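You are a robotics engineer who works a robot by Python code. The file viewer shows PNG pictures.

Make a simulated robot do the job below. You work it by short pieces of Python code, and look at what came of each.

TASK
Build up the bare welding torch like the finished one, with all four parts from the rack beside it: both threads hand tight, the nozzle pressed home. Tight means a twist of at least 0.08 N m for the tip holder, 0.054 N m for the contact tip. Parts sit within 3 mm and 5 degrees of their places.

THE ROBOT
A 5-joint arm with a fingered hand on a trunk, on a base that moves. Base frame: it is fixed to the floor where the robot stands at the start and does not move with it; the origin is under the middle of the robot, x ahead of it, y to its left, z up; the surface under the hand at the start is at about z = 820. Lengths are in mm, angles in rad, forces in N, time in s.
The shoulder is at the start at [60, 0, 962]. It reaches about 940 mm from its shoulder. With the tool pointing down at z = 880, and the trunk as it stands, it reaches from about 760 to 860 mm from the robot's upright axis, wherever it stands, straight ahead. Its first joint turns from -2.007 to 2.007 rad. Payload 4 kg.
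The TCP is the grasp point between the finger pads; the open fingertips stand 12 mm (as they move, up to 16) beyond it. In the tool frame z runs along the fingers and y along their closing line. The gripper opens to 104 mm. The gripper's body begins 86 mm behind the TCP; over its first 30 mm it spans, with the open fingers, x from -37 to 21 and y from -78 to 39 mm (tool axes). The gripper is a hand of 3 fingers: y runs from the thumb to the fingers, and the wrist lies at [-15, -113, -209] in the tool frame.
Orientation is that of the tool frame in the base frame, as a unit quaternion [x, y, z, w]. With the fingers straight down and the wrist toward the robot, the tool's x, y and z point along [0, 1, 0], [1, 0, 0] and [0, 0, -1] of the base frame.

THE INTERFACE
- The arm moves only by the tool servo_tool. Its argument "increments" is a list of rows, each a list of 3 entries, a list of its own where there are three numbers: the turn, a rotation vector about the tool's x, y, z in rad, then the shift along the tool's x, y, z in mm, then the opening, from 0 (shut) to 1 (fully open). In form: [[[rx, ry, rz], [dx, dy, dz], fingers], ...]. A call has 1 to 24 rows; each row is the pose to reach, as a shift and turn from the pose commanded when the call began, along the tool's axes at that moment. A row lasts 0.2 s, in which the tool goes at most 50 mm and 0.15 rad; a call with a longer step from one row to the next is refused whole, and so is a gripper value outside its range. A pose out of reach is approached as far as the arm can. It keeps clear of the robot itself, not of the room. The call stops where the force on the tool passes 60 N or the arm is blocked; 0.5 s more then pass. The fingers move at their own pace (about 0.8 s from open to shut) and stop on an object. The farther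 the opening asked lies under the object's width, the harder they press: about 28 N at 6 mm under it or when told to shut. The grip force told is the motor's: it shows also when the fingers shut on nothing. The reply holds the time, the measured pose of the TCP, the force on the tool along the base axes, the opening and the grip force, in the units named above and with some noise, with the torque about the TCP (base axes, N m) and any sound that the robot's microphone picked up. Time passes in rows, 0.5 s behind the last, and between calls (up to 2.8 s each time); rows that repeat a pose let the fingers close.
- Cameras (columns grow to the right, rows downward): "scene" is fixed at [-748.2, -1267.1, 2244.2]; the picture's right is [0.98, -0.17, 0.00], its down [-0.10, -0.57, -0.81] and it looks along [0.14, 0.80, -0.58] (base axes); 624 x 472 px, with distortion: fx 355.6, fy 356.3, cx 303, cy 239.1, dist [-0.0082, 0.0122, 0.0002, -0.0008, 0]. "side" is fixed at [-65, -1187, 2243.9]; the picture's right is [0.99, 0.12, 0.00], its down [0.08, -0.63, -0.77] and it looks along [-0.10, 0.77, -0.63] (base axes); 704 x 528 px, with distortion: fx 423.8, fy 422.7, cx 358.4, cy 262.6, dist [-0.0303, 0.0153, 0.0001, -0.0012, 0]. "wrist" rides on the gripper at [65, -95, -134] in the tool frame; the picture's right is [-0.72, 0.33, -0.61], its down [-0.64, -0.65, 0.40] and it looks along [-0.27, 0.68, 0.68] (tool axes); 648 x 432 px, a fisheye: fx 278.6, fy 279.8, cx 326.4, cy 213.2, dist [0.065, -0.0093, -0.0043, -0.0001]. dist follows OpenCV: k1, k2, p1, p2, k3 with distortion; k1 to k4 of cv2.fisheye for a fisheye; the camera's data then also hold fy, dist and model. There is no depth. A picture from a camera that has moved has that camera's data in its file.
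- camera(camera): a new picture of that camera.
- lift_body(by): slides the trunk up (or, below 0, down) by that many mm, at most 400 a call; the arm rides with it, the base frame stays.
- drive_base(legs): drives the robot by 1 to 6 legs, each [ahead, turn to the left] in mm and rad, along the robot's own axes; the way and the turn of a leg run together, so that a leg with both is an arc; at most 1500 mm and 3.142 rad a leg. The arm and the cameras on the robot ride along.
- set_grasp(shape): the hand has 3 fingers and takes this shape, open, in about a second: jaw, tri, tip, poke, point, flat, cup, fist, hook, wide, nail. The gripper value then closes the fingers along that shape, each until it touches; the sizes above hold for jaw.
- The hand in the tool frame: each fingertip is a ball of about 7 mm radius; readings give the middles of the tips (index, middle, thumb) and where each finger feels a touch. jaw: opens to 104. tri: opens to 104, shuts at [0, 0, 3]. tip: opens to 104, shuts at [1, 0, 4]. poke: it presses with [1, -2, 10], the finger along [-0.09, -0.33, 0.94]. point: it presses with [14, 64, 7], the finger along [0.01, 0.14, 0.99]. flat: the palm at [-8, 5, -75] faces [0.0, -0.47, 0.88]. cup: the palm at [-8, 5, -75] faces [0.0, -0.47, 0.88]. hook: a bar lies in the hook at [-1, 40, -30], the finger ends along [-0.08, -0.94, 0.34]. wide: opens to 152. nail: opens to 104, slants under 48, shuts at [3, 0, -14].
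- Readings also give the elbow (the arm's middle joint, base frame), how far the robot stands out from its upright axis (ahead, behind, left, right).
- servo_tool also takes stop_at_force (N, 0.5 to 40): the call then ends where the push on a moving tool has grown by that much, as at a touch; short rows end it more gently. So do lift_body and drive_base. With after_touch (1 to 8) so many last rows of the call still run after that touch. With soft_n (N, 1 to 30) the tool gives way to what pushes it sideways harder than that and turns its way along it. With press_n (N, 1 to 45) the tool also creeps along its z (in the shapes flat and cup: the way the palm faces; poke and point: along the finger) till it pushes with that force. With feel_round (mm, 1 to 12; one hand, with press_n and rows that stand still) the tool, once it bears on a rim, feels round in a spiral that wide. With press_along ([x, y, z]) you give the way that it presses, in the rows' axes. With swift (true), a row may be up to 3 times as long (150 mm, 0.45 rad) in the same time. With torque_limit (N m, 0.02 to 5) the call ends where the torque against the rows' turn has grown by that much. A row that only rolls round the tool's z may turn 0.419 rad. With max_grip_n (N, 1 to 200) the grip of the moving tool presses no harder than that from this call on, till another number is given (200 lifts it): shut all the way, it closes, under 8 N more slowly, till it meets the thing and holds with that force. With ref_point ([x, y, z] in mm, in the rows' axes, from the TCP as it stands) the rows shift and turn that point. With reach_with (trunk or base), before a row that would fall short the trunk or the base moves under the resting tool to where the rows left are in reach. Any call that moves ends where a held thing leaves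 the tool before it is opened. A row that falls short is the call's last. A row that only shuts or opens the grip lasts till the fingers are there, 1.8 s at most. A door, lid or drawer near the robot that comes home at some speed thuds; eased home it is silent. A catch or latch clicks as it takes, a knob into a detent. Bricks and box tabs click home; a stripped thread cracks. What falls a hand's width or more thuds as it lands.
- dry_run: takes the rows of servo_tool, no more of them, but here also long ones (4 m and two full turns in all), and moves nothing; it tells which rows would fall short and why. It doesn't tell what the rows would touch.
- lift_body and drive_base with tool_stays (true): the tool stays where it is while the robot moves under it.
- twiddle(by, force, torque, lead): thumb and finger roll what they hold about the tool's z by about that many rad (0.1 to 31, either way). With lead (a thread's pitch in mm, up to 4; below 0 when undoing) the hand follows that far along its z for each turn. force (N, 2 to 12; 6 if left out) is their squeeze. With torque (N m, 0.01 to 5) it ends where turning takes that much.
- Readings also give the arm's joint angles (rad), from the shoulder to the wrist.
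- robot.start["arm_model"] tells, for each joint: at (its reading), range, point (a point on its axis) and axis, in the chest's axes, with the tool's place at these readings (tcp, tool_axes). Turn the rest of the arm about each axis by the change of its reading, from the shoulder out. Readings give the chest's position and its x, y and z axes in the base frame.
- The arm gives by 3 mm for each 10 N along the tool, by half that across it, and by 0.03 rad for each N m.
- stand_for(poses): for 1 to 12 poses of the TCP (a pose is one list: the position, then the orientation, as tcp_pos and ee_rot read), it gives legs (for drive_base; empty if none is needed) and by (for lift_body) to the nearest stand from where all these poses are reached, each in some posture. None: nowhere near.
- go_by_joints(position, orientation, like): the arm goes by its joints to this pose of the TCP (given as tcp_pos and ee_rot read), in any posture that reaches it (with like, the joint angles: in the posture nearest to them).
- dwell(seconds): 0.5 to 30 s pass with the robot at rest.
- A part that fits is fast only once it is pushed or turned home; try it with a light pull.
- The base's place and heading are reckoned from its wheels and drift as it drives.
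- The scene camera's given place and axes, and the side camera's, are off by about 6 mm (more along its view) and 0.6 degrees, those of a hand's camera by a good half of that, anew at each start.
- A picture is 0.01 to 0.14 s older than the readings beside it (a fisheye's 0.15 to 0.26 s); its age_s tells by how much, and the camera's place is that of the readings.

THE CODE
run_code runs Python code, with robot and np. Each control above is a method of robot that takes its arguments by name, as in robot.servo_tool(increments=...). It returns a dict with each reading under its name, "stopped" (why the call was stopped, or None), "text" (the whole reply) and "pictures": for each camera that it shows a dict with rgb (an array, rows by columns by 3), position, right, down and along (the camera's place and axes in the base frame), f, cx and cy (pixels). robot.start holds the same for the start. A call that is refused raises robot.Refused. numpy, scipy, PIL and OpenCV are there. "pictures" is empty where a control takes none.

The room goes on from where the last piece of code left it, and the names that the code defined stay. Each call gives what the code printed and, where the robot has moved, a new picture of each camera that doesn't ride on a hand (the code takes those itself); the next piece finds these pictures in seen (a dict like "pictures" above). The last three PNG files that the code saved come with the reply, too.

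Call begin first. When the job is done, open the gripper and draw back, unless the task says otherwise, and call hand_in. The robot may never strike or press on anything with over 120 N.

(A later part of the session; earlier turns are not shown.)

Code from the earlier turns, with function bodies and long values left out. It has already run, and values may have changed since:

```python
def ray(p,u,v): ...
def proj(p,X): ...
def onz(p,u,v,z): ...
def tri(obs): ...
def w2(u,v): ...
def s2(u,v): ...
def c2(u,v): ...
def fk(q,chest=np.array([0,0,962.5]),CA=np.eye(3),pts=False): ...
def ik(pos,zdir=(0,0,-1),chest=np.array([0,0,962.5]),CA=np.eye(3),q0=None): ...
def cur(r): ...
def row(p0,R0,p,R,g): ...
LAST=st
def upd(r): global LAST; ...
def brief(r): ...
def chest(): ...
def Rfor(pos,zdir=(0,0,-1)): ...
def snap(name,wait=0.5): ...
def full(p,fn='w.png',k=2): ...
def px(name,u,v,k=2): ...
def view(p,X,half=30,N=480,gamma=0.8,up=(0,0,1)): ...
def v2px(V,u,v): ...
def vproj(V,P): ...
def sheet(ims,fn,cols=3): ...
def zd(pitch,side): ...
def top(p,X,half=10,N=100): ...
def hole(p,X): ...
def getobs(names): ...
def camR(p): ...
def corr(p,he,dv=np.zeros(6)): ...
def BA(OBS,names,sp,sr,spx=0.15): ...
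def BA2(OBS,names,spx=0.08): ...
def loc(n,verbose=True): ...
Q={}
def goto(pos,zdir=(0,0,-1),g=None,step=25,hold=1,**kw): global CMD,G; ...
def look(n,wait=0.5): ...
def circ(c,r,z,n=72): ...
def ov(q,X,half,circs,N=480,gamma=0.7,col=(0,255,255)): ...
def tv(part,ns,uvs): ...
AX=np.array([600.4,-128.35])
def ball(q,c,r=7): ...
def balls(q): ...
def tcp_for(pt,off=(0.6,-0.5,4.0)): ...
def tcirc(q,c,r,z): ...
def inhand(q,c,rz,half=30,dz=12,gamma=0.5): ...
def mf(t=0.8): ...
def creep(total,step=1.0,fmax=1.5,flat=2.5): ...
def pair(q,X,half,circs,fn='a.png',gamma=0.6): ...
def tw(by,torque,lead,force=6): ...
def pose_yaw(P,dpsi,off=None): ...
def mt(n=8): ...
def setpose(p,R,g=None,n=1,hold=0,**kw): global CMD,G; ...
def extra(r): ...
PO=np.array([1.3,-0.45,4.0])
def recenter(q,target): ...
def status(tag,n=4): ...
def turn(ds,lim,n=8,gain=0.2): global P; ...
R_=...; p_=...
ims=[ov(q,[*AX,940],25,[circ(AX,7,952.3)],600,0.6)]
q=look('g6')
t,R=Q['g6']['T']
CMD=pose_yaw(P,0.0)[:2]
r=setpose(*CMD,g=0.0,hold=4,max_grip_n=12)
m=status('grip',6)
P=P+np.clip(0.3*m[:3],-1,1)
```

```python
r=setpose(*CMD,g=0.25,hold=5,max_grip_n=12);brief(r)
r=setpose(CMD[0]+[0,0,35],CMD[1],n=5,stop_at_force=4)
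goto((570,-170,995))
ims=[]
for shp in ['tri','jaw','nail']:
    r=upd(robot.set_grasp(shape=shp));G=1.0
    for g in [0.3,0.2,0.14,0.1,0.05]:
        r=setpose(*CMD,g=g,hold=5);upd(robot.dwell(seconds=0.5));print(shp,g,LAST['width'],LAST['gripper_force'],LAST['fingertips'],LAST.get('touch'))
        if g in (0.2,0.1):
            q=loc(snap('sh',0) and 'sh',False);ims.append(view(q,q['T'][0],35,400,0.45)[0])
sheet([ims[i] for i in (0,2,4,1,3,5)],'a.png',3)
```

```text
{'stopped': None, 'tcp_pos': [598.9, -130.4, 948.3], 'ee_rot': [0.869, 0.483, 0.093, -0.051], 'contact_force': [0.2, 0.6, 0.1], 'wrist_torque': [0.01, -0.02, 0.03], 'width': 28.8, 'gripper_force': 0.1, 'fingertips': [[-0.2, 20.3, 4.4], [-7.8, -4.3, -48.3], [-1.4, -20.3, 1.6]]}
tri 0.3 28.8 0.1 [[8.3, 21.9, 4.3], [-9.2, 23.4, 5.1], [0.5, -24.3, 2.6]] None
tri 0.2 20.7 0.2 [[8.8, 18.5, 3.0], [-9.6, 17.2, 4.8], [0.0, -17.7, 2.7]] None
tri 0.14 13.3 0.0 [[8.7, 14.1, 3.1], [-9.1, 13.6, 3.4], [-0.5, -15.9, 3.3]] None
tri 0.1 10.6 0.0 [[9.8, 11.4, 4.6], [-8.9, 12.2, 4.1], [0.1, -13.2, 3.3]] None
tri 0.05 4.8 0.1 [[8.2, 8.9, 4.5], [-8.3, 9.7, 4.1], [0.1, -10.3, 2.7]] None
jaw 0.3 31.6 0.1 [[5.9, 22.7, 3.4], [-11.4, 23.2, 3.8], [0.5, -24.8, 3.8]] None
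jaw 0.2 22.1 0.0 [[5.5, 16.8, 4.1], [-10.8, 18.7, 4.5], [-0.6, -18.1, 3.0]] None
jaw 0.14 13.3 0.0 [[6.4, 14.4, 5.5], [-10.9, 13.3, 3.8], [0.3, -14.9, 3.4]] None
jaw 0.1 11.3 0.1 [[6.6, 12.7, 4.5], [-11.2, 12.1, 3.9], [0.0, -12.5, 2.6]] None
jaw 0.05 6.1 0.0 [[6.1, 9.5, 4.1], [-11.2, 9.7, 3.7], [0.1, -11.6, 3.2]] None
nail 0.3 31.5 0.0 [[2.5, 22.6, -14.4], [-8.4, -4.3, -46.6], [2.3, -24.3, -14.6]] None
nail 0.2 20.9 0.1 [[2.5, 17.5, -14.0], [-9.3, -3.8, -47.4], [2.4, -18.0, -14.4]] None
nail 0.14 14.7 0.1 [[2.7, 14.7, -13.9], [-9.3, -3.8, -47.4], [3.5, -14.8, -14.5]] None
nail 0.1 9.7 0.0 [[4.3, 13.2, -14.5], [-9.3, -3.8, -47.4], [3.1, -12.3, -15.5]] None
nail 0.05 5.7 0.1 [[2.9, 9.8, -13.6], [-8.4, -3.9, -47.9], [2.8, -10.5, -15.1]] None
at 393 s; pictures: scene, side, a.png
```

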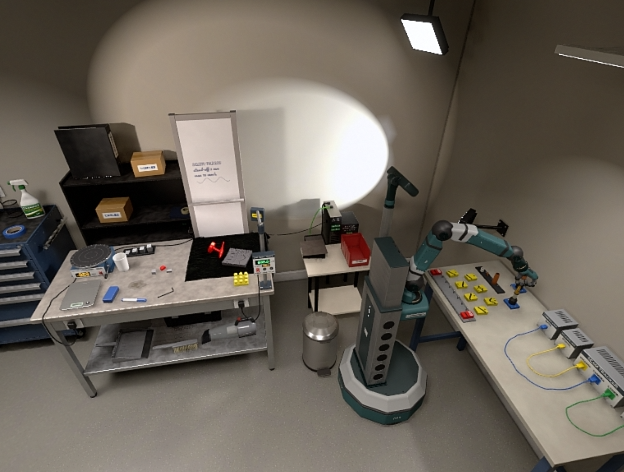

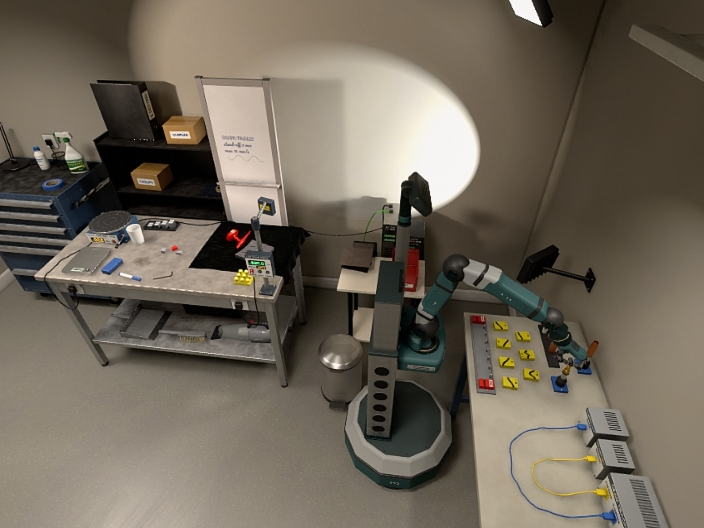

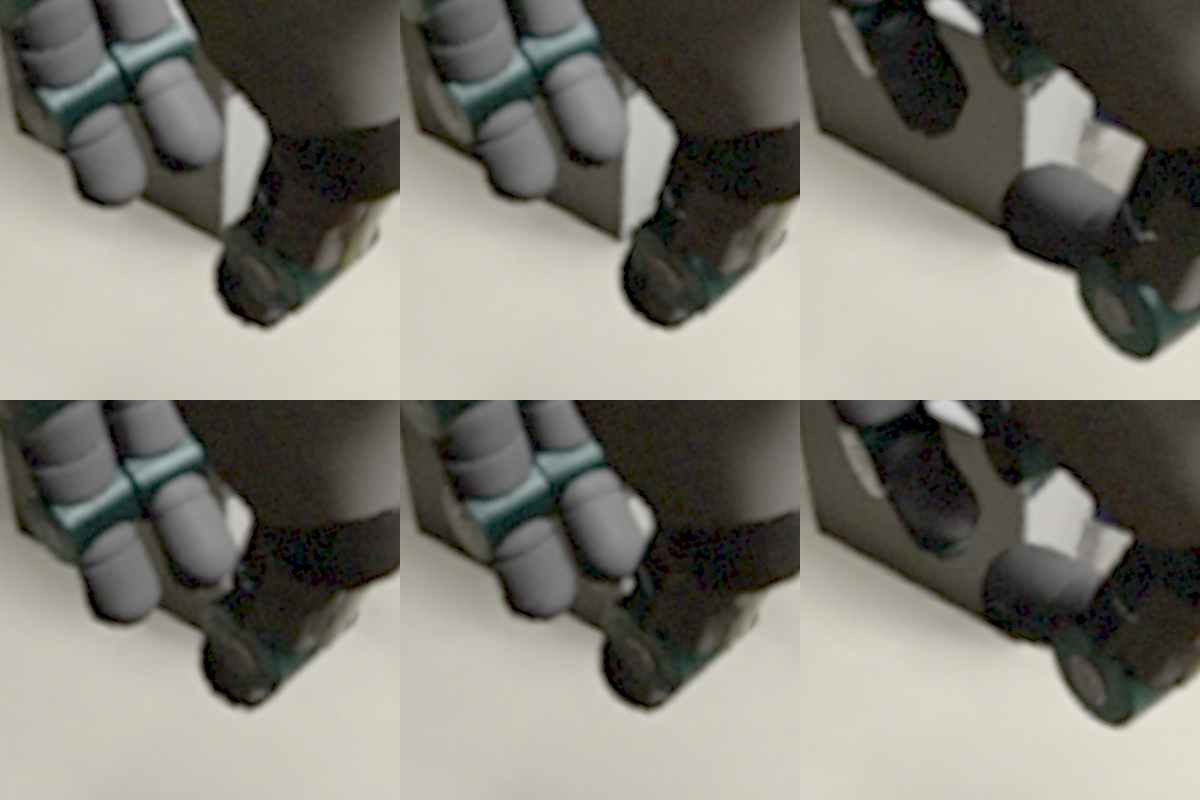

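```python
r=upd(robot.set_grasp(shape='tri'));G=1.0
setpose(*CMD,g=0.28,hold=5)
PO=np.array([0.0,0.8,4.0])
P=np.r_[AX,945.0]
def place(P,d,above=25):
    p_,R_,_=pose_yaw(P+[0,0,above],d);goto(p_,R_[:,2])
    p_,R_,_=pose_yaw(P,d);r=goto(p_,R_[:,2],step=5,stop_at_force=3);return r
r=place(P,0.15);q=look('g7');dP=recenter(q,P);print(dP)
P=P+dP;p_,R_,_=pose_yaw(P,0.15);setpose(p_,R_,g=0.2,hold=4)
def status(tag,n=4):
    m=mt(n);R=CMD[1]
    print(tag,'Ftool',R.T@m[:3],'T',m[3:].round(0),'w',LAST['width'],LAST['gripper_force'],'tips',LAST['fingertips'],'touch',LAST.get('touch'));return m
def ramp(gfs,d,gain=0.25):
    global P
    for gf in gfs:
        p_,R_,_=pose_yaw(P,d)
        r=setpose(p_,R_,g=0.0,hold=5,max_grip_n=gf);m=status('grip %g'%gf)
        if np.linalg.norm(m[:3])>6: return False
        P=P+np.clip(gain*m[:3],-0.8,0.8)
    return True
ramp([5,7.5,10,13,16,20],0.15)
q=look('g8');pair(q,[*AX,940],30,[circ(AX,7,952.3)],gamma=0.5)
```

```text
g7 FB vis [ 599.08 -127.16  948.82] sd [0.13 0.15 0.22] z [ -10.27 -104.07] read [ 599.5 -127.3  948.2] cmd [ 599.65 -127.85  948.98] cost 2.0
[ 0.56 -0.68  0.16]
grip 5 Ftool [-0.52  0.32 -0.12] T [  0.   0. -28.] w 5.2 3.5 tips [[9.6, 9.7, 3.6], [-9.5, 8.1, 3.1], [-0.3, -13.2, 2.6]] touch [[5.9, 4.5, 4.8], [-4.4, 5.9, 3.8], [1.5, -7.5, 4.0]]
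grip 7.5 Ftool [-0.6   0.13 -0.  ] T [  0.  -2. -12.] w 6.4 4.9 tips [[9.4, 9.2, 4.0], [-9.5, 8.1, 3.1], [-0.3, -13.2, 2.6]] touch [[5.6, 5.0, 3.9], [-3.9, 5.2, 4.2], [0.9, -6.3, 3.0]]
grip 10 Ftool [-0.79  0.32  0.09] T [ 18. -30.  12.] w 6.4 6.6 tips [[8.6, 8.9, 4.5], [-9.5, 8.1, 3.1], [0.5, -12.6, 3.0]] touch [[6.0, 4.2, 3.6], [-4.0, 4.8, 4.0], [1.8, -6.4, 3.4]]
grip 13 Ftool [-0.52 -0.15 -0.61] T [ -2. -10.  -5.] w 4.6 9.4 tips [[8.9, 8.7, 3.9], [-7.3, 8.3, 3.6], [-0.1, -12.7, 2.9]] touch [[5.6, 4.4, 3.9], [-4.1, 5.0, 3.8], [1.0, -7.2, 3.3]]
grip 16 Ftool [-0.02 -0.8   0.1 ] T [  0.  -5. -12.] w 5.2 11.2 tips [[8.9, 8.7, 3.9], [-9.2, 7.9, 3.6], [-0.1, -12.7, 2.9]] touch [[6.1, 4.6, 4.7], [-5.0, 4.9, 3.6], [0.9, -8.0, 4.2]]
grip 20 Ftool [ 0.1  -1.6  -0.13] T [-2. -8.  8.] w 5.3 14.0 tips [[9.0, 8.6, 3.2], [-9.2, 7.9, 3.6], [-0.1, -10.8, 2.5]] touch [[6.0, 6.0, 3.8], [-4.7, 5.4, 4.0], [0.7, -5.9, 2.7]]
g8 FB vis [ 599.47 -128.03  948.79] sd [0.13 0.15 0.22] z [ -10.13 -106.12] read [ 599.2 -128.1  949.6] cmd [ 600.1  -129.11  949.34] cost 2.4
at 422 s; pictures: scene, side, a.png
```

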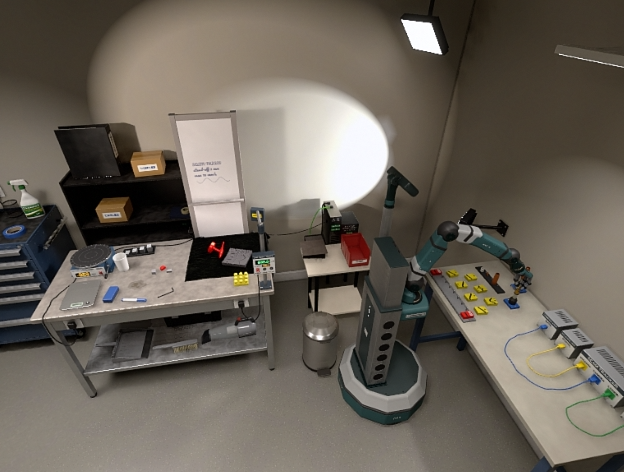

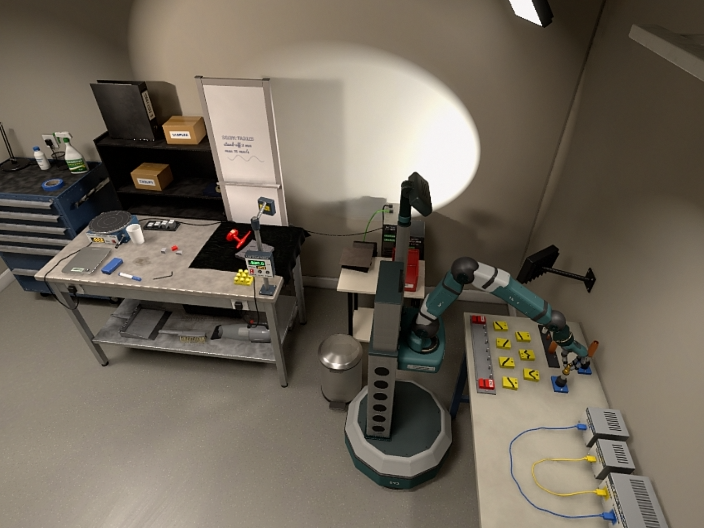

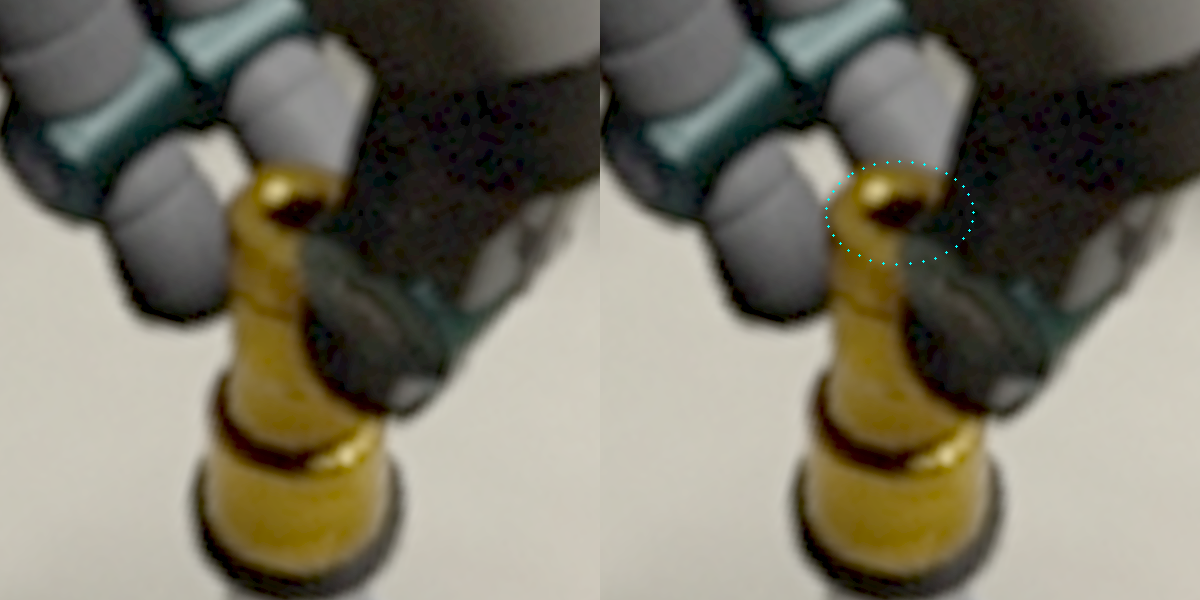

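```python
ramp([24,28],0.15)
DL=turn(np.arange(0.12,-0.25,-0.03),100)
```

```text
grip 24 Ftool [ 0.25 -0.21 -0.4 ] T [-5. 10.  5.] w 4.4 17.4 tips [[8.9, 9.0, 4.2], [-9.2, 7.9, 3.6], [-0.1, -10.9, 2.0]] touch [[5.2, 6.3, 4.1], [-5.5, 5.1, 4.2], [0.6, -5.4, 4.2]]
grip 28 Ftool [ 11.73 -11.46  -3.2 ] T [18. 32.  0.] w 0.0 28.0 tips [[8.0, -1.5, 1.6], [-11.4, -10.3, -5.1], [2.4, 0.7, 0.2]] touch [None, [-6.0, 4.2, -4.3], [1.9, 1.0, 0.2]]
d 0.12 Ftool [ 13.3  -16.72  -4.65] T [ 6. -8. 49.] w 0.0 27.6 tips [[7.5, -1.5, 2.8], [-11.3, -11.2, -4.8], [2.4, 0.7, 0.2]] touch [None, [-7.3, 4.3, -3.8], [3.3, 1.1, -0.6]]
at 434 s; pictures: scene, side
```

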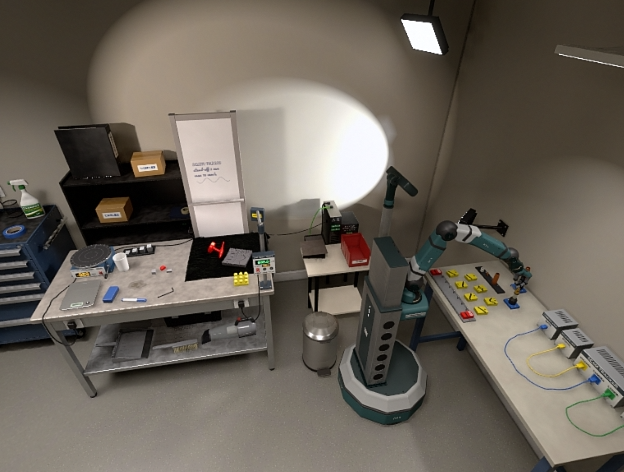

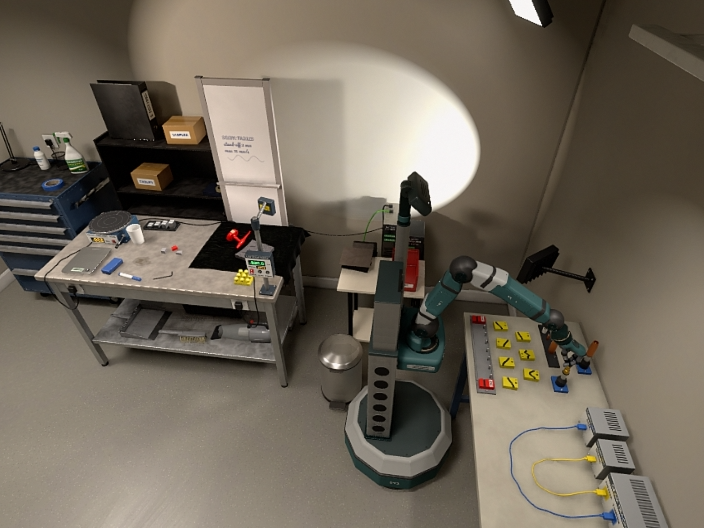

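```python
r=setpose(*CMD,g=0.0,hold=3,max_grip_n=3);m=status('eased',2)
q=look('g9');t,R=q['T'];print('axis in tool',R.T@(np.r_[AX,945]-t));pair(q,[*AX,940],35,[circ(AX,7,952.3)]+balls(q),gamma=0.5)
```

```text
eased Ftool [ 10.59 -15.51  -7.14] T [-10. -15.  60.] w 0.0 3.0 tips [[7.5, -2.6, 1.9], [-9.8, -9.2, -2.7], [1.4, -2.2, 1.3]] touch [None, [-6.6, -0.6, -0.6], None]
g9 FB vis [ 594.24 -124.77  951.78] sd [0.14 0.15 0.22] z [-12.53 -83.62] read [ 593.5 -125.6  951.2] cmd [ 599.67 -129.02  949.47] cost 3.6
axis in tool [-2.09  6.6   6.98]
at 437 s; pictures: scene, side, a.png
```

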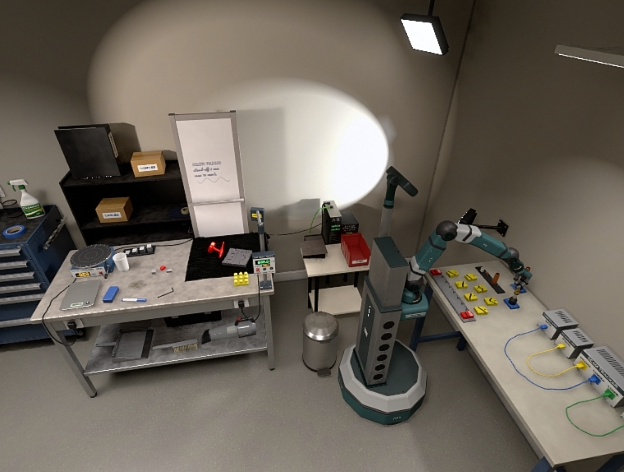

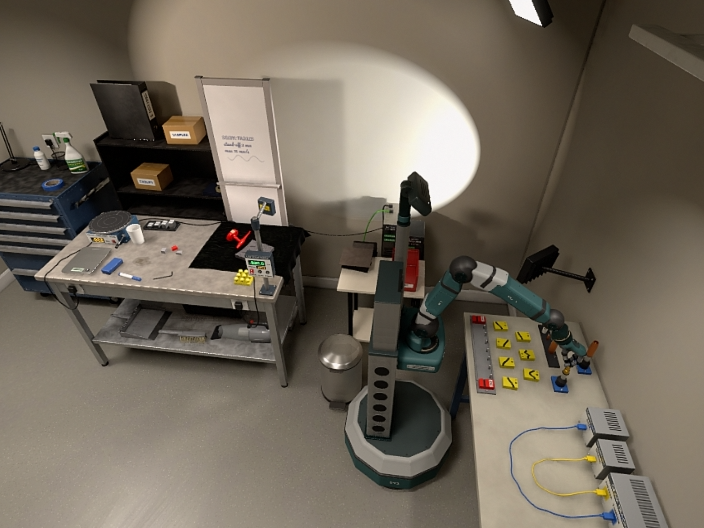

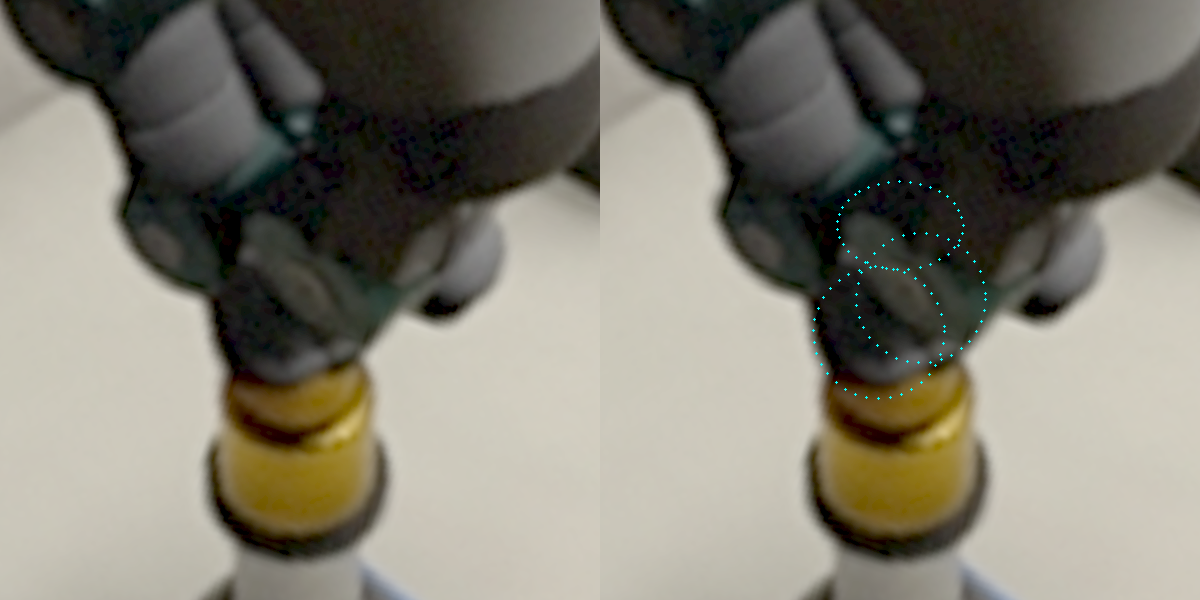

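```python
r=setpose(CMD[0]+[-8,6,4],CMD[1],n=4,hold=1);m=status('gave way',1)
r=setpose(CMD[0]+[-1,1,22],CMD[1],n=6,hold=1);m=status('up',1)
r=setpose(CMD[0]+[0,0,5],CMD[1],g=0.28,n=1,hold=6,max_grip_n=15);m=status('open',1)
goto((545,-185,975));r=goto((545,-185,925),zd(0.5,0));q2=look('s4')
cs=[circ(AX,9.5,923.2),circ(AX,7,952.2)]
sheet([ov(q,[*AX,936],25,c,480,0.7) for c in ([],cs) for q in (Q['s2'],q2)],'a.png',2)
```

```text
gave way Ftool [-3.14 -3.05 -1.51] T [-20. -10. -10.] w 0.0 2.6 tips [[8.1, 2.7, 2.3], [-9.8, -4.4, -0.2], [0.8, -2.8, 1.6]] touch [None, [-6.4, 4.0, 2.3], None]
STOP stopped in row 4: the held thing left the tool; the commanded pose is now the measured one
up Ftool [-0.13 -0.01 -0.21] T [10.  0.  0.] w 0.0 2.1 tips [[9.1, 1.7, 3.9], [-8.3, -1.1, 1.8], [0.8, -2.8, 1.6]] touch None
open Ftool [-0.17  0.28 -0.22] T [ 20. -10.   0.] w 26.7 0.0 tips [[8.4, 20.8, 3.4], [-7.6, 21.8, 3.9], [-0.5, -22.9, 3.1]] touch None
s4 B vis [ 545.62 -184.93  924.73] sd [0.23 0.12 0.53] z [479.98  -2.21] read [ 544.5 -184.6  924.8] cmd [ 545. -185.  925.] cost 2.1
at 446 s; pictures: scene, side, a.png
```

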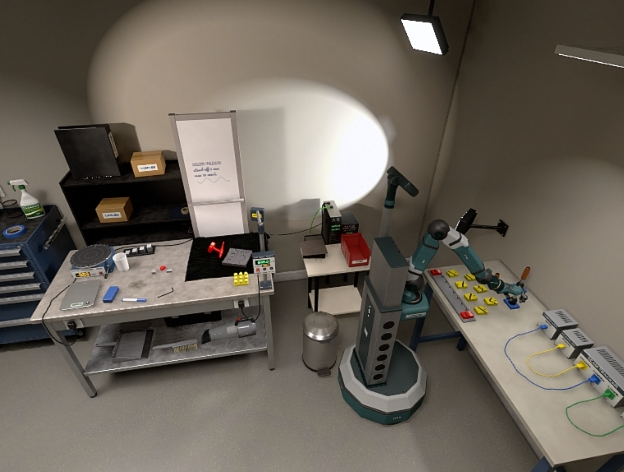

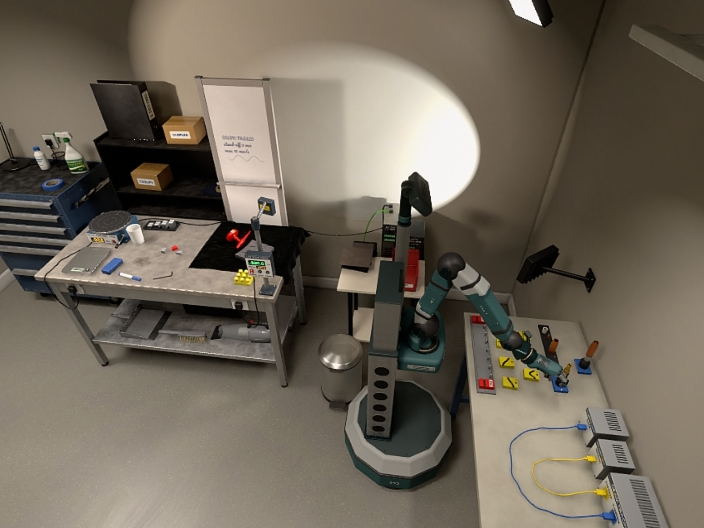

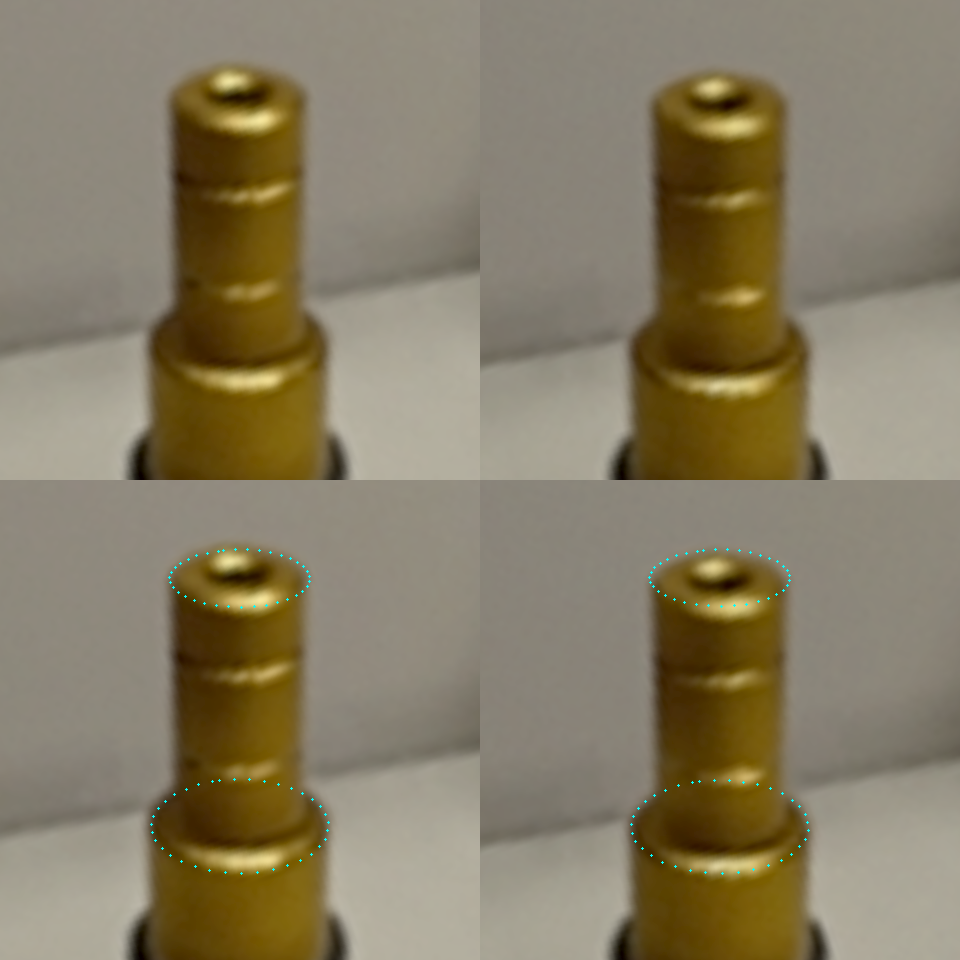

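```python
goto((545,-185,985))
PO=np.array([0.5,0.8,4.0])
P=np.r_[AX,945.0]
r=place(P,0.15);q=look('g10');dP=recenter(q,P);print(dP)
P=P+dP;p_,R_,_=pose_yaw(P,0.15);setpose(p_,R_,g=0.2,hold=4)
if ramp([6,12,16,19],0.15):
    DL=turn(np.arange(0.12,-0.25,-0.03),100)
```

```text
g10 B vis [ 599.79 -129.01  948.41] sd [0.13 0.2  0.55] z [ -10.09 -103.65] read [ 600.  -127.8  948.6] cmd [ 599.6  -128.34  949.03] cost 2.9
[-0.2   0.67  0.62]
grip 6 Ftool [ 0.22  0.53 -0.3 ] T [ 12.   5. -20.] w 5.7 4.1 tips [[9.1, 9.1, 3.7], [-7.7, 9.5, 3.7], [0.3, -13.1, 3.2]] touch [[4.8, 5.5, 5.1], [-5.1, 5.2, 3.9], [1.1, -7.5, 3.1]]
grip 12 Ftool [ 0.26 -0.36 -0.59] T [35. -8. -2.] w 3.7 8.9 tips [[8.8, 8.2, 4.6], [-9.3, 8.4, 3.7], [-0.1, -11.8, 3.2]] touch [[5.0, 4.8, 4.8], [-5.2, 5.5, 3.7], [0.2, -7.0, 2.8]]
grip 16 Ftool [-0.04 -0.5  -0.01] T [ -2. -12. -10.] w 4.1 11.8 tips [[8.5, 8.6, 4.0], [-9.3, 8.4, 3.7], [-0.3, -12.2, 2.9]] touch [[4.5, 4.8, 4.8], [-4.5, 5.4, 3.9], [1.2, -6.4, 2.6]]
grip 19 Ftool [-2.19 -1.99  0.  ] T [ -8. -30.  -8.] w 3.1 19.1 tips [[9.6, 6.8, 4.3], [-9.1, 6.2, 2.7], [0.3, -10.9, 3.7]] touch [[5.5, 4.9, 3.4], [-5.0, 4.6, 4.7], [1.6, -5.8, 1.5]]
d 0.12 Ftool [-0.91 -2.17 -0.06] T [-10. -15.   5.] w 4.0 13.0 tips [[8.3, 8.3, 4.2], [-8.6, 6.3, 3.9], [0.7, -10.4, 3.3]] touch [[5.8, 4.4, 4.2], [-5.2, 5.1, 4.3], [0.5, -6.3, 3.4]]
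d 0.09 Ftool [ 0.11 -0.67 -0.04] T [-14. -39.  -5.] w 3.3 13.5 tips [[10.3, 8.2, 3.9], [-9.0, 7.2, 4.5], [0.1, -10.7, 1.6]] touch [[6.5, 4.3, 4.8], [-5.5, 5.0, 6.0], [0.0, -4.7, 1.7]]
d 0.06 Ftool [ 1.16  0.08 -0.25] T [-32. -42. -11.] w 3.3 18.8 tips [[9.7, 7.8, 4.3], [-9.9, 6.8, 3.8], [1.9, -9.4, 2.1]] touch [[5.8, 5.4, 3.8], [-5.7, 4.9, 7.6], [0.6, -4.8, 3.5]]
d 0.03 Ftool [ 1.38 -0.36 -0.38] T [-35. -28. -16.] w 4.0 13.1 tips [[10.0, 9.0, 4.5], [-8.9, 6.8, 3.6], [2.5, -10.4, 2.0]] touch [[7.0, 6.0, 4.2], [-5.6, 4.5, 8.1], [0.9, -5.5, 2.7]]
d 0.00 Ftool [-1.    0.37 -0.19] T [-58. -24.   1.] w 4.5 13.1 tips [[10.0, 9.0, 4.5], [-8.9, 6.8, 3.6], [2.3, -10.6, 2.6]] touch [[6.8, 5.0, 5.2], [-4.8, 4.3, 8.9], [1.4, -5.5, 3.3]]
d -0.03 Ftool [-3.3   0.68  0.01] T [-95. -48. -26.] w 4.0 18.9 tips [[9.5, 8.7, 5.7], [-8.9, 6.8, 3.6], [2.3, -10.6, 2.6]] touch [[7.3, 5.4, 4.8], [-3.6, 3.9, 8.3], [0.7, -5.4, 3.0]]
d -0.06 Ftool [-2.56  0.34 -2.2 ] T [-110.  -54.    2.] w 3.7 18.7 tips [[10.2, 8.9, 4.6], [-8.9, 6.8, 3.6], [2.3, -10.6, 2.6]] touch [[7.2, 4.8, 5.3], [-4.7, 4.3, 7.8], [1.6, -5.4, 3.2]]
d -0.09 Ftool [ 0.9  -0.23 -0.68] T [-46.  -8.   0.] w 3.9 13.8 tips [[10.1, 9.2, 4.2], [-8.9, 6.6, 3.3], [2.0, -9.9, 2.0]] touch [[6.6, 6.7, 5.1], [-5.1, 4.7, 9.4], [0.8, -4.6, 3.5]]
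d -0.12 Ftool [-2.53 -1.74 -1.06] T [-99.  -9. -14.] w 3.0 18.9 tips [[11.2, 8.0, 4.3], [-8.9, 6.6, 3.3], [2.1, -10.0, 2.5]] touch [[8.5, 5.0, 4.4], [-4.1, 3.3, 9.9], [2.7, -5.4, 3.6]]
d -0.15 Ftool [ 0.13 -0.27 -0.7 ] T [-50. -24.   9.] w 3.8 12.7 tips [[9.9, 9.1, 4.8], [-10.0, 7.3, 3.4], [0.6, -9.0, 1.7]] touch [[6.7, 6.7, 5.4], [-5.1, 3.8, 8.8], [1.2, -5.2, 2.5]]
d -0.18 Ftool [ 1.13 -0.61  0.01] T [-50. -18.  12.] w 3.9 13.0 tips [[9.9, 9.1, 4.8], [-10.0, 7.3, 3.4], [0.6, -9.0, 1.7]] touch [[7.2, 7.6, 5.0], [-5.1, 5.4, 10.1], [1.1, -6.0, 3.1]]
d -0.21 Ftool [ 2.24 -0.22 -0.39] T [-86. -38.  -6.] w 2.8 18.8 tips [[11.2, 8.1, 5.2], [-8.4, 7.0, 2.5], [1.7, -8.9, 1.1]] touch [[7.7, 5.1, 4.9], [-5.3, 4.2, 10.4], [0.4, -4.7, 3.5]]
d -0.24 Ftool [-2.51  0.75 -0.44] T [-140.  -11.   -1.] w 3.4 18.9 tips [[10.5, 8.2, 4.2], [-8.4, 7.0, 2.5], [1.4, -9.4, 1.8]] touch [[8.0, 5.1, 4.9], [-5.4, 4.3, 10.4], [1.9, -4.9, 2.6]]
at 531 s; pictures: scene, side
```

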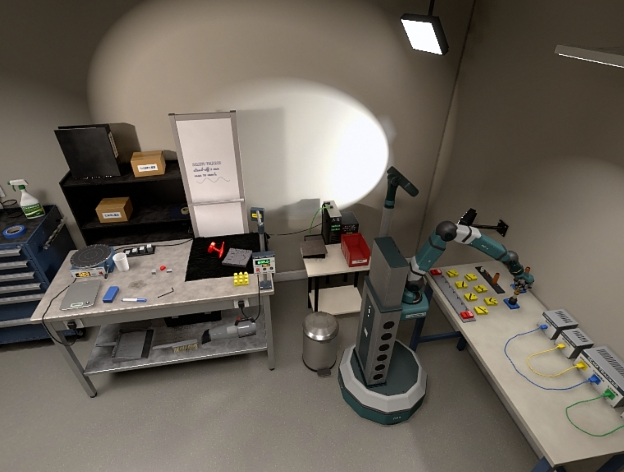

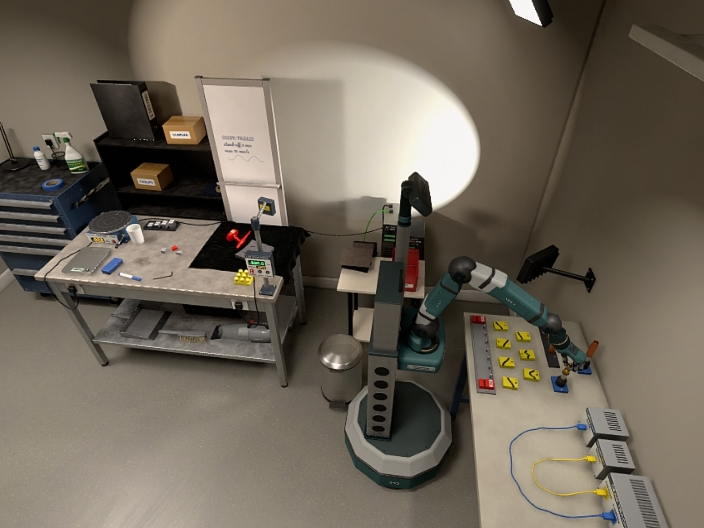

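```python
def status(tag,n=4,full=False):
    m=mt(n);R=CMD[1]
    print(tag,'Ftool',R.T@m[:3],'T',m[3:].round(0),'w',LAST['width'],LAST['gripper_force'],*(('tips',LAST['fingertips'],'touch',LAST.get('touch')) if full else ()));return m
def regrip(P0,d_from,d_to,gopen=0.2):
    global P
    r=setpose(*CMD,g=gopen,hold=4)
    P=np.array(P0,float)
    for d in np.linspace(d_from,d_to,4)[1:]:
        p_,R_,_=pose_yaw(P,d);setpose(p_,R_,n=2)
    snap('tmp');q=loc('tmp',False);return q
PC=np.r_[AX,945.0]+[-0.1,0.2,0.3]
for k in range(4):
    q=regrip(PC,DL,0.2);print('stroke',k,'err',recenter(q,np.r_[AX,945.0]))
    if not ramp([7,13],0.2): break
    DL=turn(np.arange(0.13,-0.23,-0.07),35,n=5)
    if DL>-0.21: break
    m=status('end',8)
    if m[5]>30: break
```

```text
stroke 0 err [ 0.48 -0.83  0.85]
grip 7 Ftool [ 0.28 -2.21 -0.  ] T [-18.  22.  -5.] w 5.0 7.0
grip 13 Ftool [-0.68 -2.18 -0.05] T [ -5. -12.  18.] w 3.9 13.0
d 0.13 Ftool [-2.08 -1.1   0.14] T [-26.   2.  18.] w 4.0 12.9
d 0.06 Ftool [-0.46  0.01  0.05] T [-48.  -6.  42.] w 4.4 12.6
at 550 s; pictures: scene, side
```

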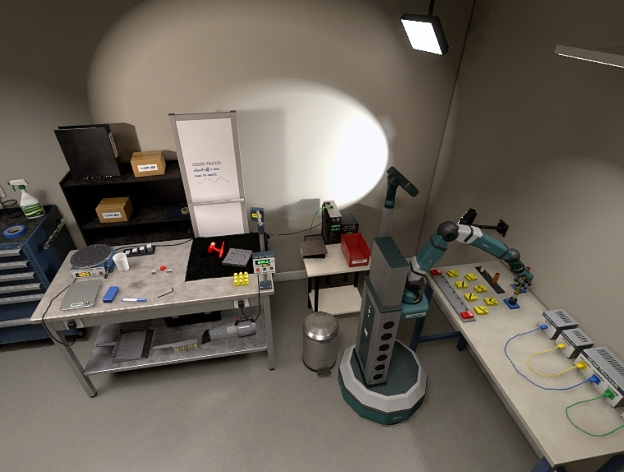

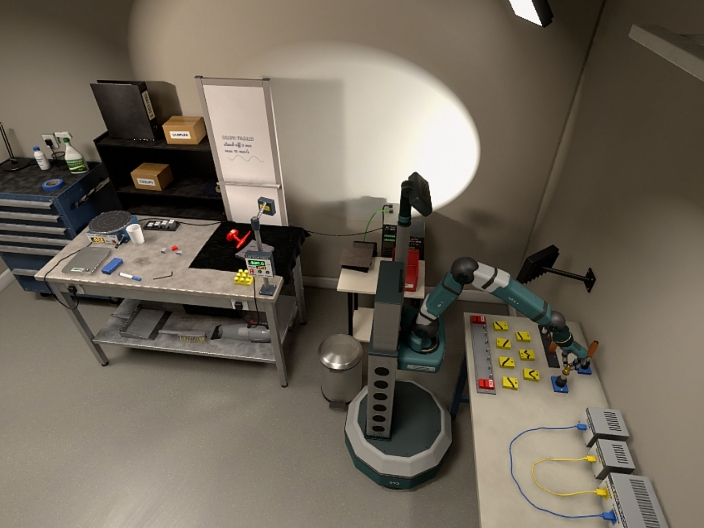

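```python
m=status('now',10,True)
if ramp([17],DL):
    DL=turn(np.arange(0.03,-0.26,-0.03),105,n=8)
m=status('end',12,True)
```

```text
now Ftool [-0.58 -0.23 -0.15] T [-43. -20.  47.] w 4.4 13.2 tips [[9.2, 9.5, 4.3], [-8.3, 9.4, 4.0], [0.3, -10.1, 2.7]] touch [[4.9, 5.4, 3.5], [-4.4, 6.3, 7.5], [1.5, -6.0, 3.3]]
grip 17 Ftool [-1.07 -2.66  0.15] T [-2. -5. 35.] w 4.1 16.7
d 0.03 Ftool [ 0.81 -0.38 -0.1 ] T [-18.   6.  11.] w 3.1 11.7
d 0.00 Ftool [ 1.35  0.12 -0.5 ] T [-58.   1.  32.] w 2.8 11.8
d -0.03 Ftool [-2.36  0.3  -0.01] T [-118.   -2.   35.] w 2.9 16.4
d -0.06 Ftool [ 0.2   0.16 -0.08] T [-91. -10.  39.] w 3.0 17.0
d -0.09 Ftool [-1.33  0.51 -0.65] T [-108.    5.   40.] w 2.7 16.7
d -0.12 Ftool [0.49 0.54 0.08] T [-72. -16.  45.] w 2.8 16.9
d -0.15 Ftool [-2.18  0.62 -0.25] T [-81.   1.  48.] w 2.9 16.9
d -0.18 Ftool [-0.01  0.4  -0.27] T [-52. -29.  60.] w 2.9 16.5
d -0.21 Ftool [-0.06 -0.09 -0.39] T [-64. -15.  69.] w 2.9 16.8
d -0.24 Ftool [-0.05 -0.35 -0.23] T [-79. -22.  69.] w 2.9 17.3
end Ftool [-0.06 -0.27 -0.25] T [-86. -23.  75.] w 2.9 16.8 tips [[9.4, 9.7, 4.2], [-9.0, 7.6, 3.9], [0.1, -8.7, 2.6]] touch [[6.2, 6.3, 4.2], [-4.4, 4.9, 9.4], [1.1, -4.9, 3.7]]
at 612 s; pictures: scene, side
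```

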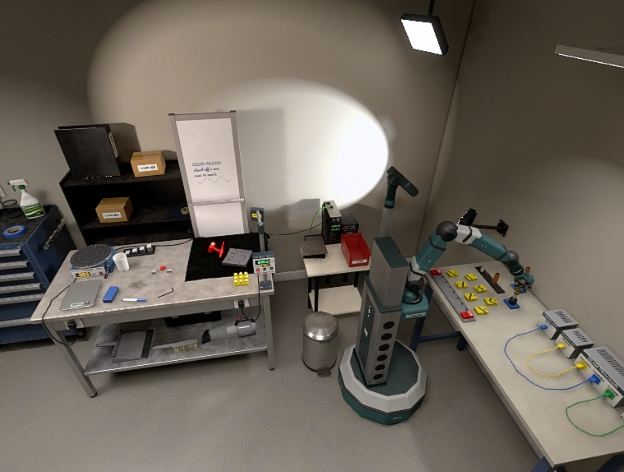

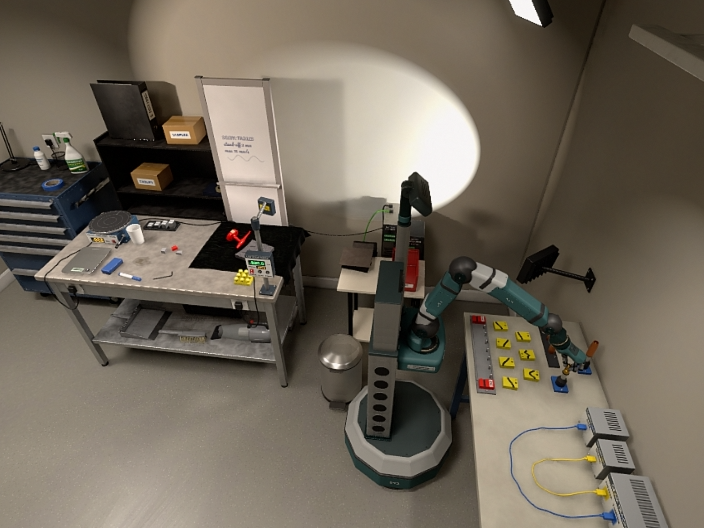

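```python
PC=np.r_[AX,945.0]+[-0.1,-0.5,0.8]
q=regrip(PC,DL,0.2);print('err',recenter(q,np.r_[AX,945.0]));m=status('tare',12)
if ramp([7,13,17],0.2):
    DL=turn(np.arange(0.16,-0.29,-0.04),105,n=8)
m=status('end',12,True)
```

```text
err [ 0.02 -0.04  0.18]
tare Ftool [-0.09  0.03  0.05] T [-8.  0.  5.] w 21.4 0.1
grip 7 Ftool [-0.06 -2.47 -0.11] T [ 5. 22. 12.] w 5.8 7.4
grip 13 Ftool [ 0.31 -3.25  0.16] T [  5.  38. -10.] w 6.0 12.7
grip 17 Ftool [ 0.09 -2.9  -0.04] T [20. 10. -5.] w 4.4 17.3
d 0.16 Ftool [ 1.56 -0.11 -0.35] T [ 8. 10. -6.] w 3.7 11.6
d 0.12 Ftool [ 1.19  0.59 -0.11] T [-6. 19. -1.] w 4.4 11.5
d 0.08 Ftool [-0.2  -0.08 -0.24] T [-22.  19.  -4.] w 4.5 11.7
d 0.04 Ftool [-0.52  0.01 -0.06] T [-14.  15.  18.] w 4.5 11.4
d -0.00 Ftool [-1.22  0.15 -0.37] T [-24.  -6.  25.] w 4.0 13.6
d -0.04 Ftool [ 1.17  1.58 -0.81] T [-66.   4.  85.] w 4.0 16.4
d -0.08 Ftool [ 0.28  0.79 -0.55] T [-89.  -5.  56.] w 4.0 16.6
d -0.12 Ftool [ 0.42  0.34 -0.43] T [-79.   4.  38.] w 3.8 16.4
d -0.16 Ftool [-2.67 -0.09 -0.28] T [-79.  26.  24.] w 3.7 17.4
d -0.20 Ftool [-2.04  0.37 -0.52] T [-78.  -4.  75.] w 4.1 16.7
d -0.24 Ftool [-2.28 -0.15 -0.53] T [-58.  14.  65.] w 3.3 16.8
d -0.28 Ftool [-1.66 -1.18 -0.31] T [-52.  20.  61.] w 3.9 17.2
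end Ftool [-2.53 -1.14 -0.59] T [-61.  32.  39.] w 3.9 16.8 tips [[8.5, 9.6, 4.1], [-9.2, 5.8, 2.7], [-0.6, -10.2, 3.1]] touch [[6.9, 7.1, 4.2], [-5.1, 2.7, 10.6], [2.2, -5.0, 3.9]]
at 697 s; pictures: scene, side
```

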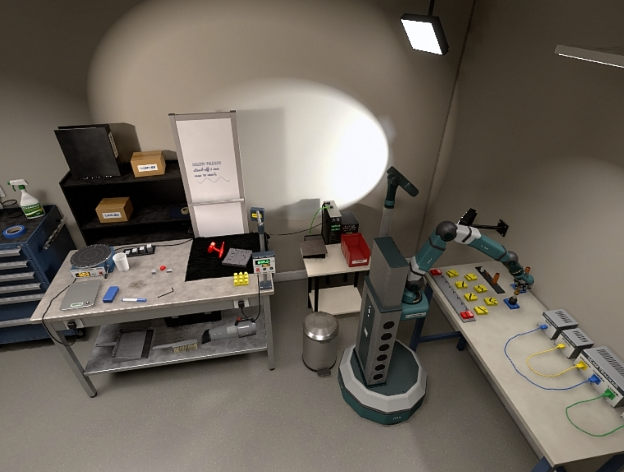

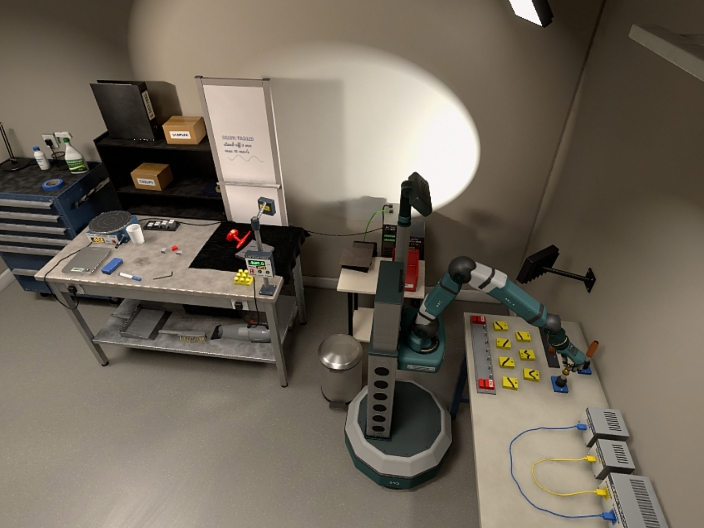

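```python
r=setpose(*CMD,g=0.26,hold=5)
r=setpose(CMD[0]+[0,0,35],CMD[1],n=5,stop_at_force=4)
goto((590,-140,1000));upd(robot.set_grasp(shape='tip'));G=1.0;setpose(*CMD,g=0.26,hold=5)
PO=np.array([1.4,-0.5,4.0])
P=np.r_[AX,941.0]
r=place(P,0.0);q=look('g11');dP=recenter(q,P);print(dP)
P=P+dP;p_,R_,_=pose_yaw(P,0.0);setpose(p_,R_,g=0.2,hold=4)
ramp([5,8],0.0);m=status('held',3,True)
for i in range(8):
    P=P+[0,0,0.8];p_,R_,_=pose_yaw(P,0.0);r=setpose(p_,R_);m=status('up %.1f'%(0.8*(i+1)),2,True);print('   z',LAST['tcp_pos'][2])
    if abs(m[2])>16 or r['stopped']: break
```

```text
g11 FB vis [ 601.05 -129.08  944.42] sd [0.13 0.15 0.22] z [2.2  3.96] read [ 601.9 -129.7  944.5] cmd [ 600.52 -129.83  945.  ] cost 3.4
[-0.55 -0.77  0.57]
grip 5 Ftool [ 0.37 -0.67 -0.35] T [-10. -15.   5.] w 4.4 4.7
grip 8 Ftool [-0.05 -0.76 -0.1 ] T [-15.  -2.   0.] w 6.0 8.1
held Ftool [ 0.14 -0.64  0.08] T [  7. -17. -10.] w 6.0 8.2 tips [[0.3, 9.1, 4.1], [-7.6, -2.6, -58.0], [0.2, -13.3, 2.5]] touch [[1.1, 6.4, 4.1], None, [-0.1, -8.0, 3.5]]
up 0.8 Ftool [-0.24 -0.73  0.69] T [-5. 20. 10.] w 3.7 8.1 tips [[0.6, 10.5, 4.3], [-7.6, -2.6, -58.0], [-0.1, -13.1, 4.2]] touch [[1.0, 6.5, 4.1], None, [0.9, -8.5, 3.3]]
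   z 945.4
up 1.6 Ftool [-0.92 -1.05  2.92] T [ 0. 10.  5.] w 3.4 8.3 tips [[0.6, 11.7, 5.1], [-7.6, -2.6, -58.0], [-0.1, -13.1, 4.2]] touch [[1.2, 5.4, 5.4], None, [0.5, -6.2, 3.8]]
   z 945.8
up 2.4 Ftool [-0.6  -1.17  3.92] T [ 5. 25. 15.] w 3.4 7.6 tips [[0.6, 11.7, 5.1], [-7.6, -2.6, -58.0], [-0.1, -13.1, 4.2]] touch [[1.3, 5.9, 4.3], None, [1.2, -7.2, 3.7]]
   z 946.1
up 3.2 Ftool [-0.39 -1.26  6.47] T [ 0.  0. -5.] w 3.5 7.9 tips [[1.0, 10.8, 3.8], [-8.0, -3.3, -58.9], [-0.1, -13.1, 4.2]] touch [[0.9, 5.7, 3.9], None, [1.3, -8.2, 4.3]]
   z 945.8
up 4.0 Ftool [-0.49 -1.25  6.71] T [ 0. 10. -5.] w 3.5 8.3 tips [[1.0, 10.8, 3.8], [-8.0, -3.3, -58.9], [-0.1, -13.1, 4.2]] touch [[1.1, 6.6, 3.8], None, [0.6, -7.6, 4.0]]
   z 945.8
up 4.8 Ftool [-0.29 -0.49  7.33] T [-25.   0.  20.] w 2.7 7.6 tips [[0.3, 10.7, 4.5], [-8.0, -3.3, -58.9], [1.2, -13.3, 3.9]] touch [[1.2, 5.1, 4.9], None, [0.5, -7.2, 4.3]]
   z 946.1
up 5.6 Ftool [-0.2   0.55  9.34] T [  5. -15.  -5.] w 2.7 7.7 tips [[0.3, 10.7, 4.5], [-8.0, -3.3, -58.9], [1.2, -13.3, 3.9]] touch [[1.3, 6.1, 5.2], None, [1.9, -7.5, 4.6]]
   z 947.6
up 6.4 Ftool [-0.31 -0.88  9.55] T [-20. -20.  -5.] w 3.9 8.2 tips [[0.3, 10.7, 4.5], [-8.0, -3.3, -58.9], [1.2, -13.3, 3.9]] touch [[0.8, 6.2, 4.7], None, [0.4, -8.2, 3.5]]
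   z 949.3
at 730 s; pictures: scene, side
```

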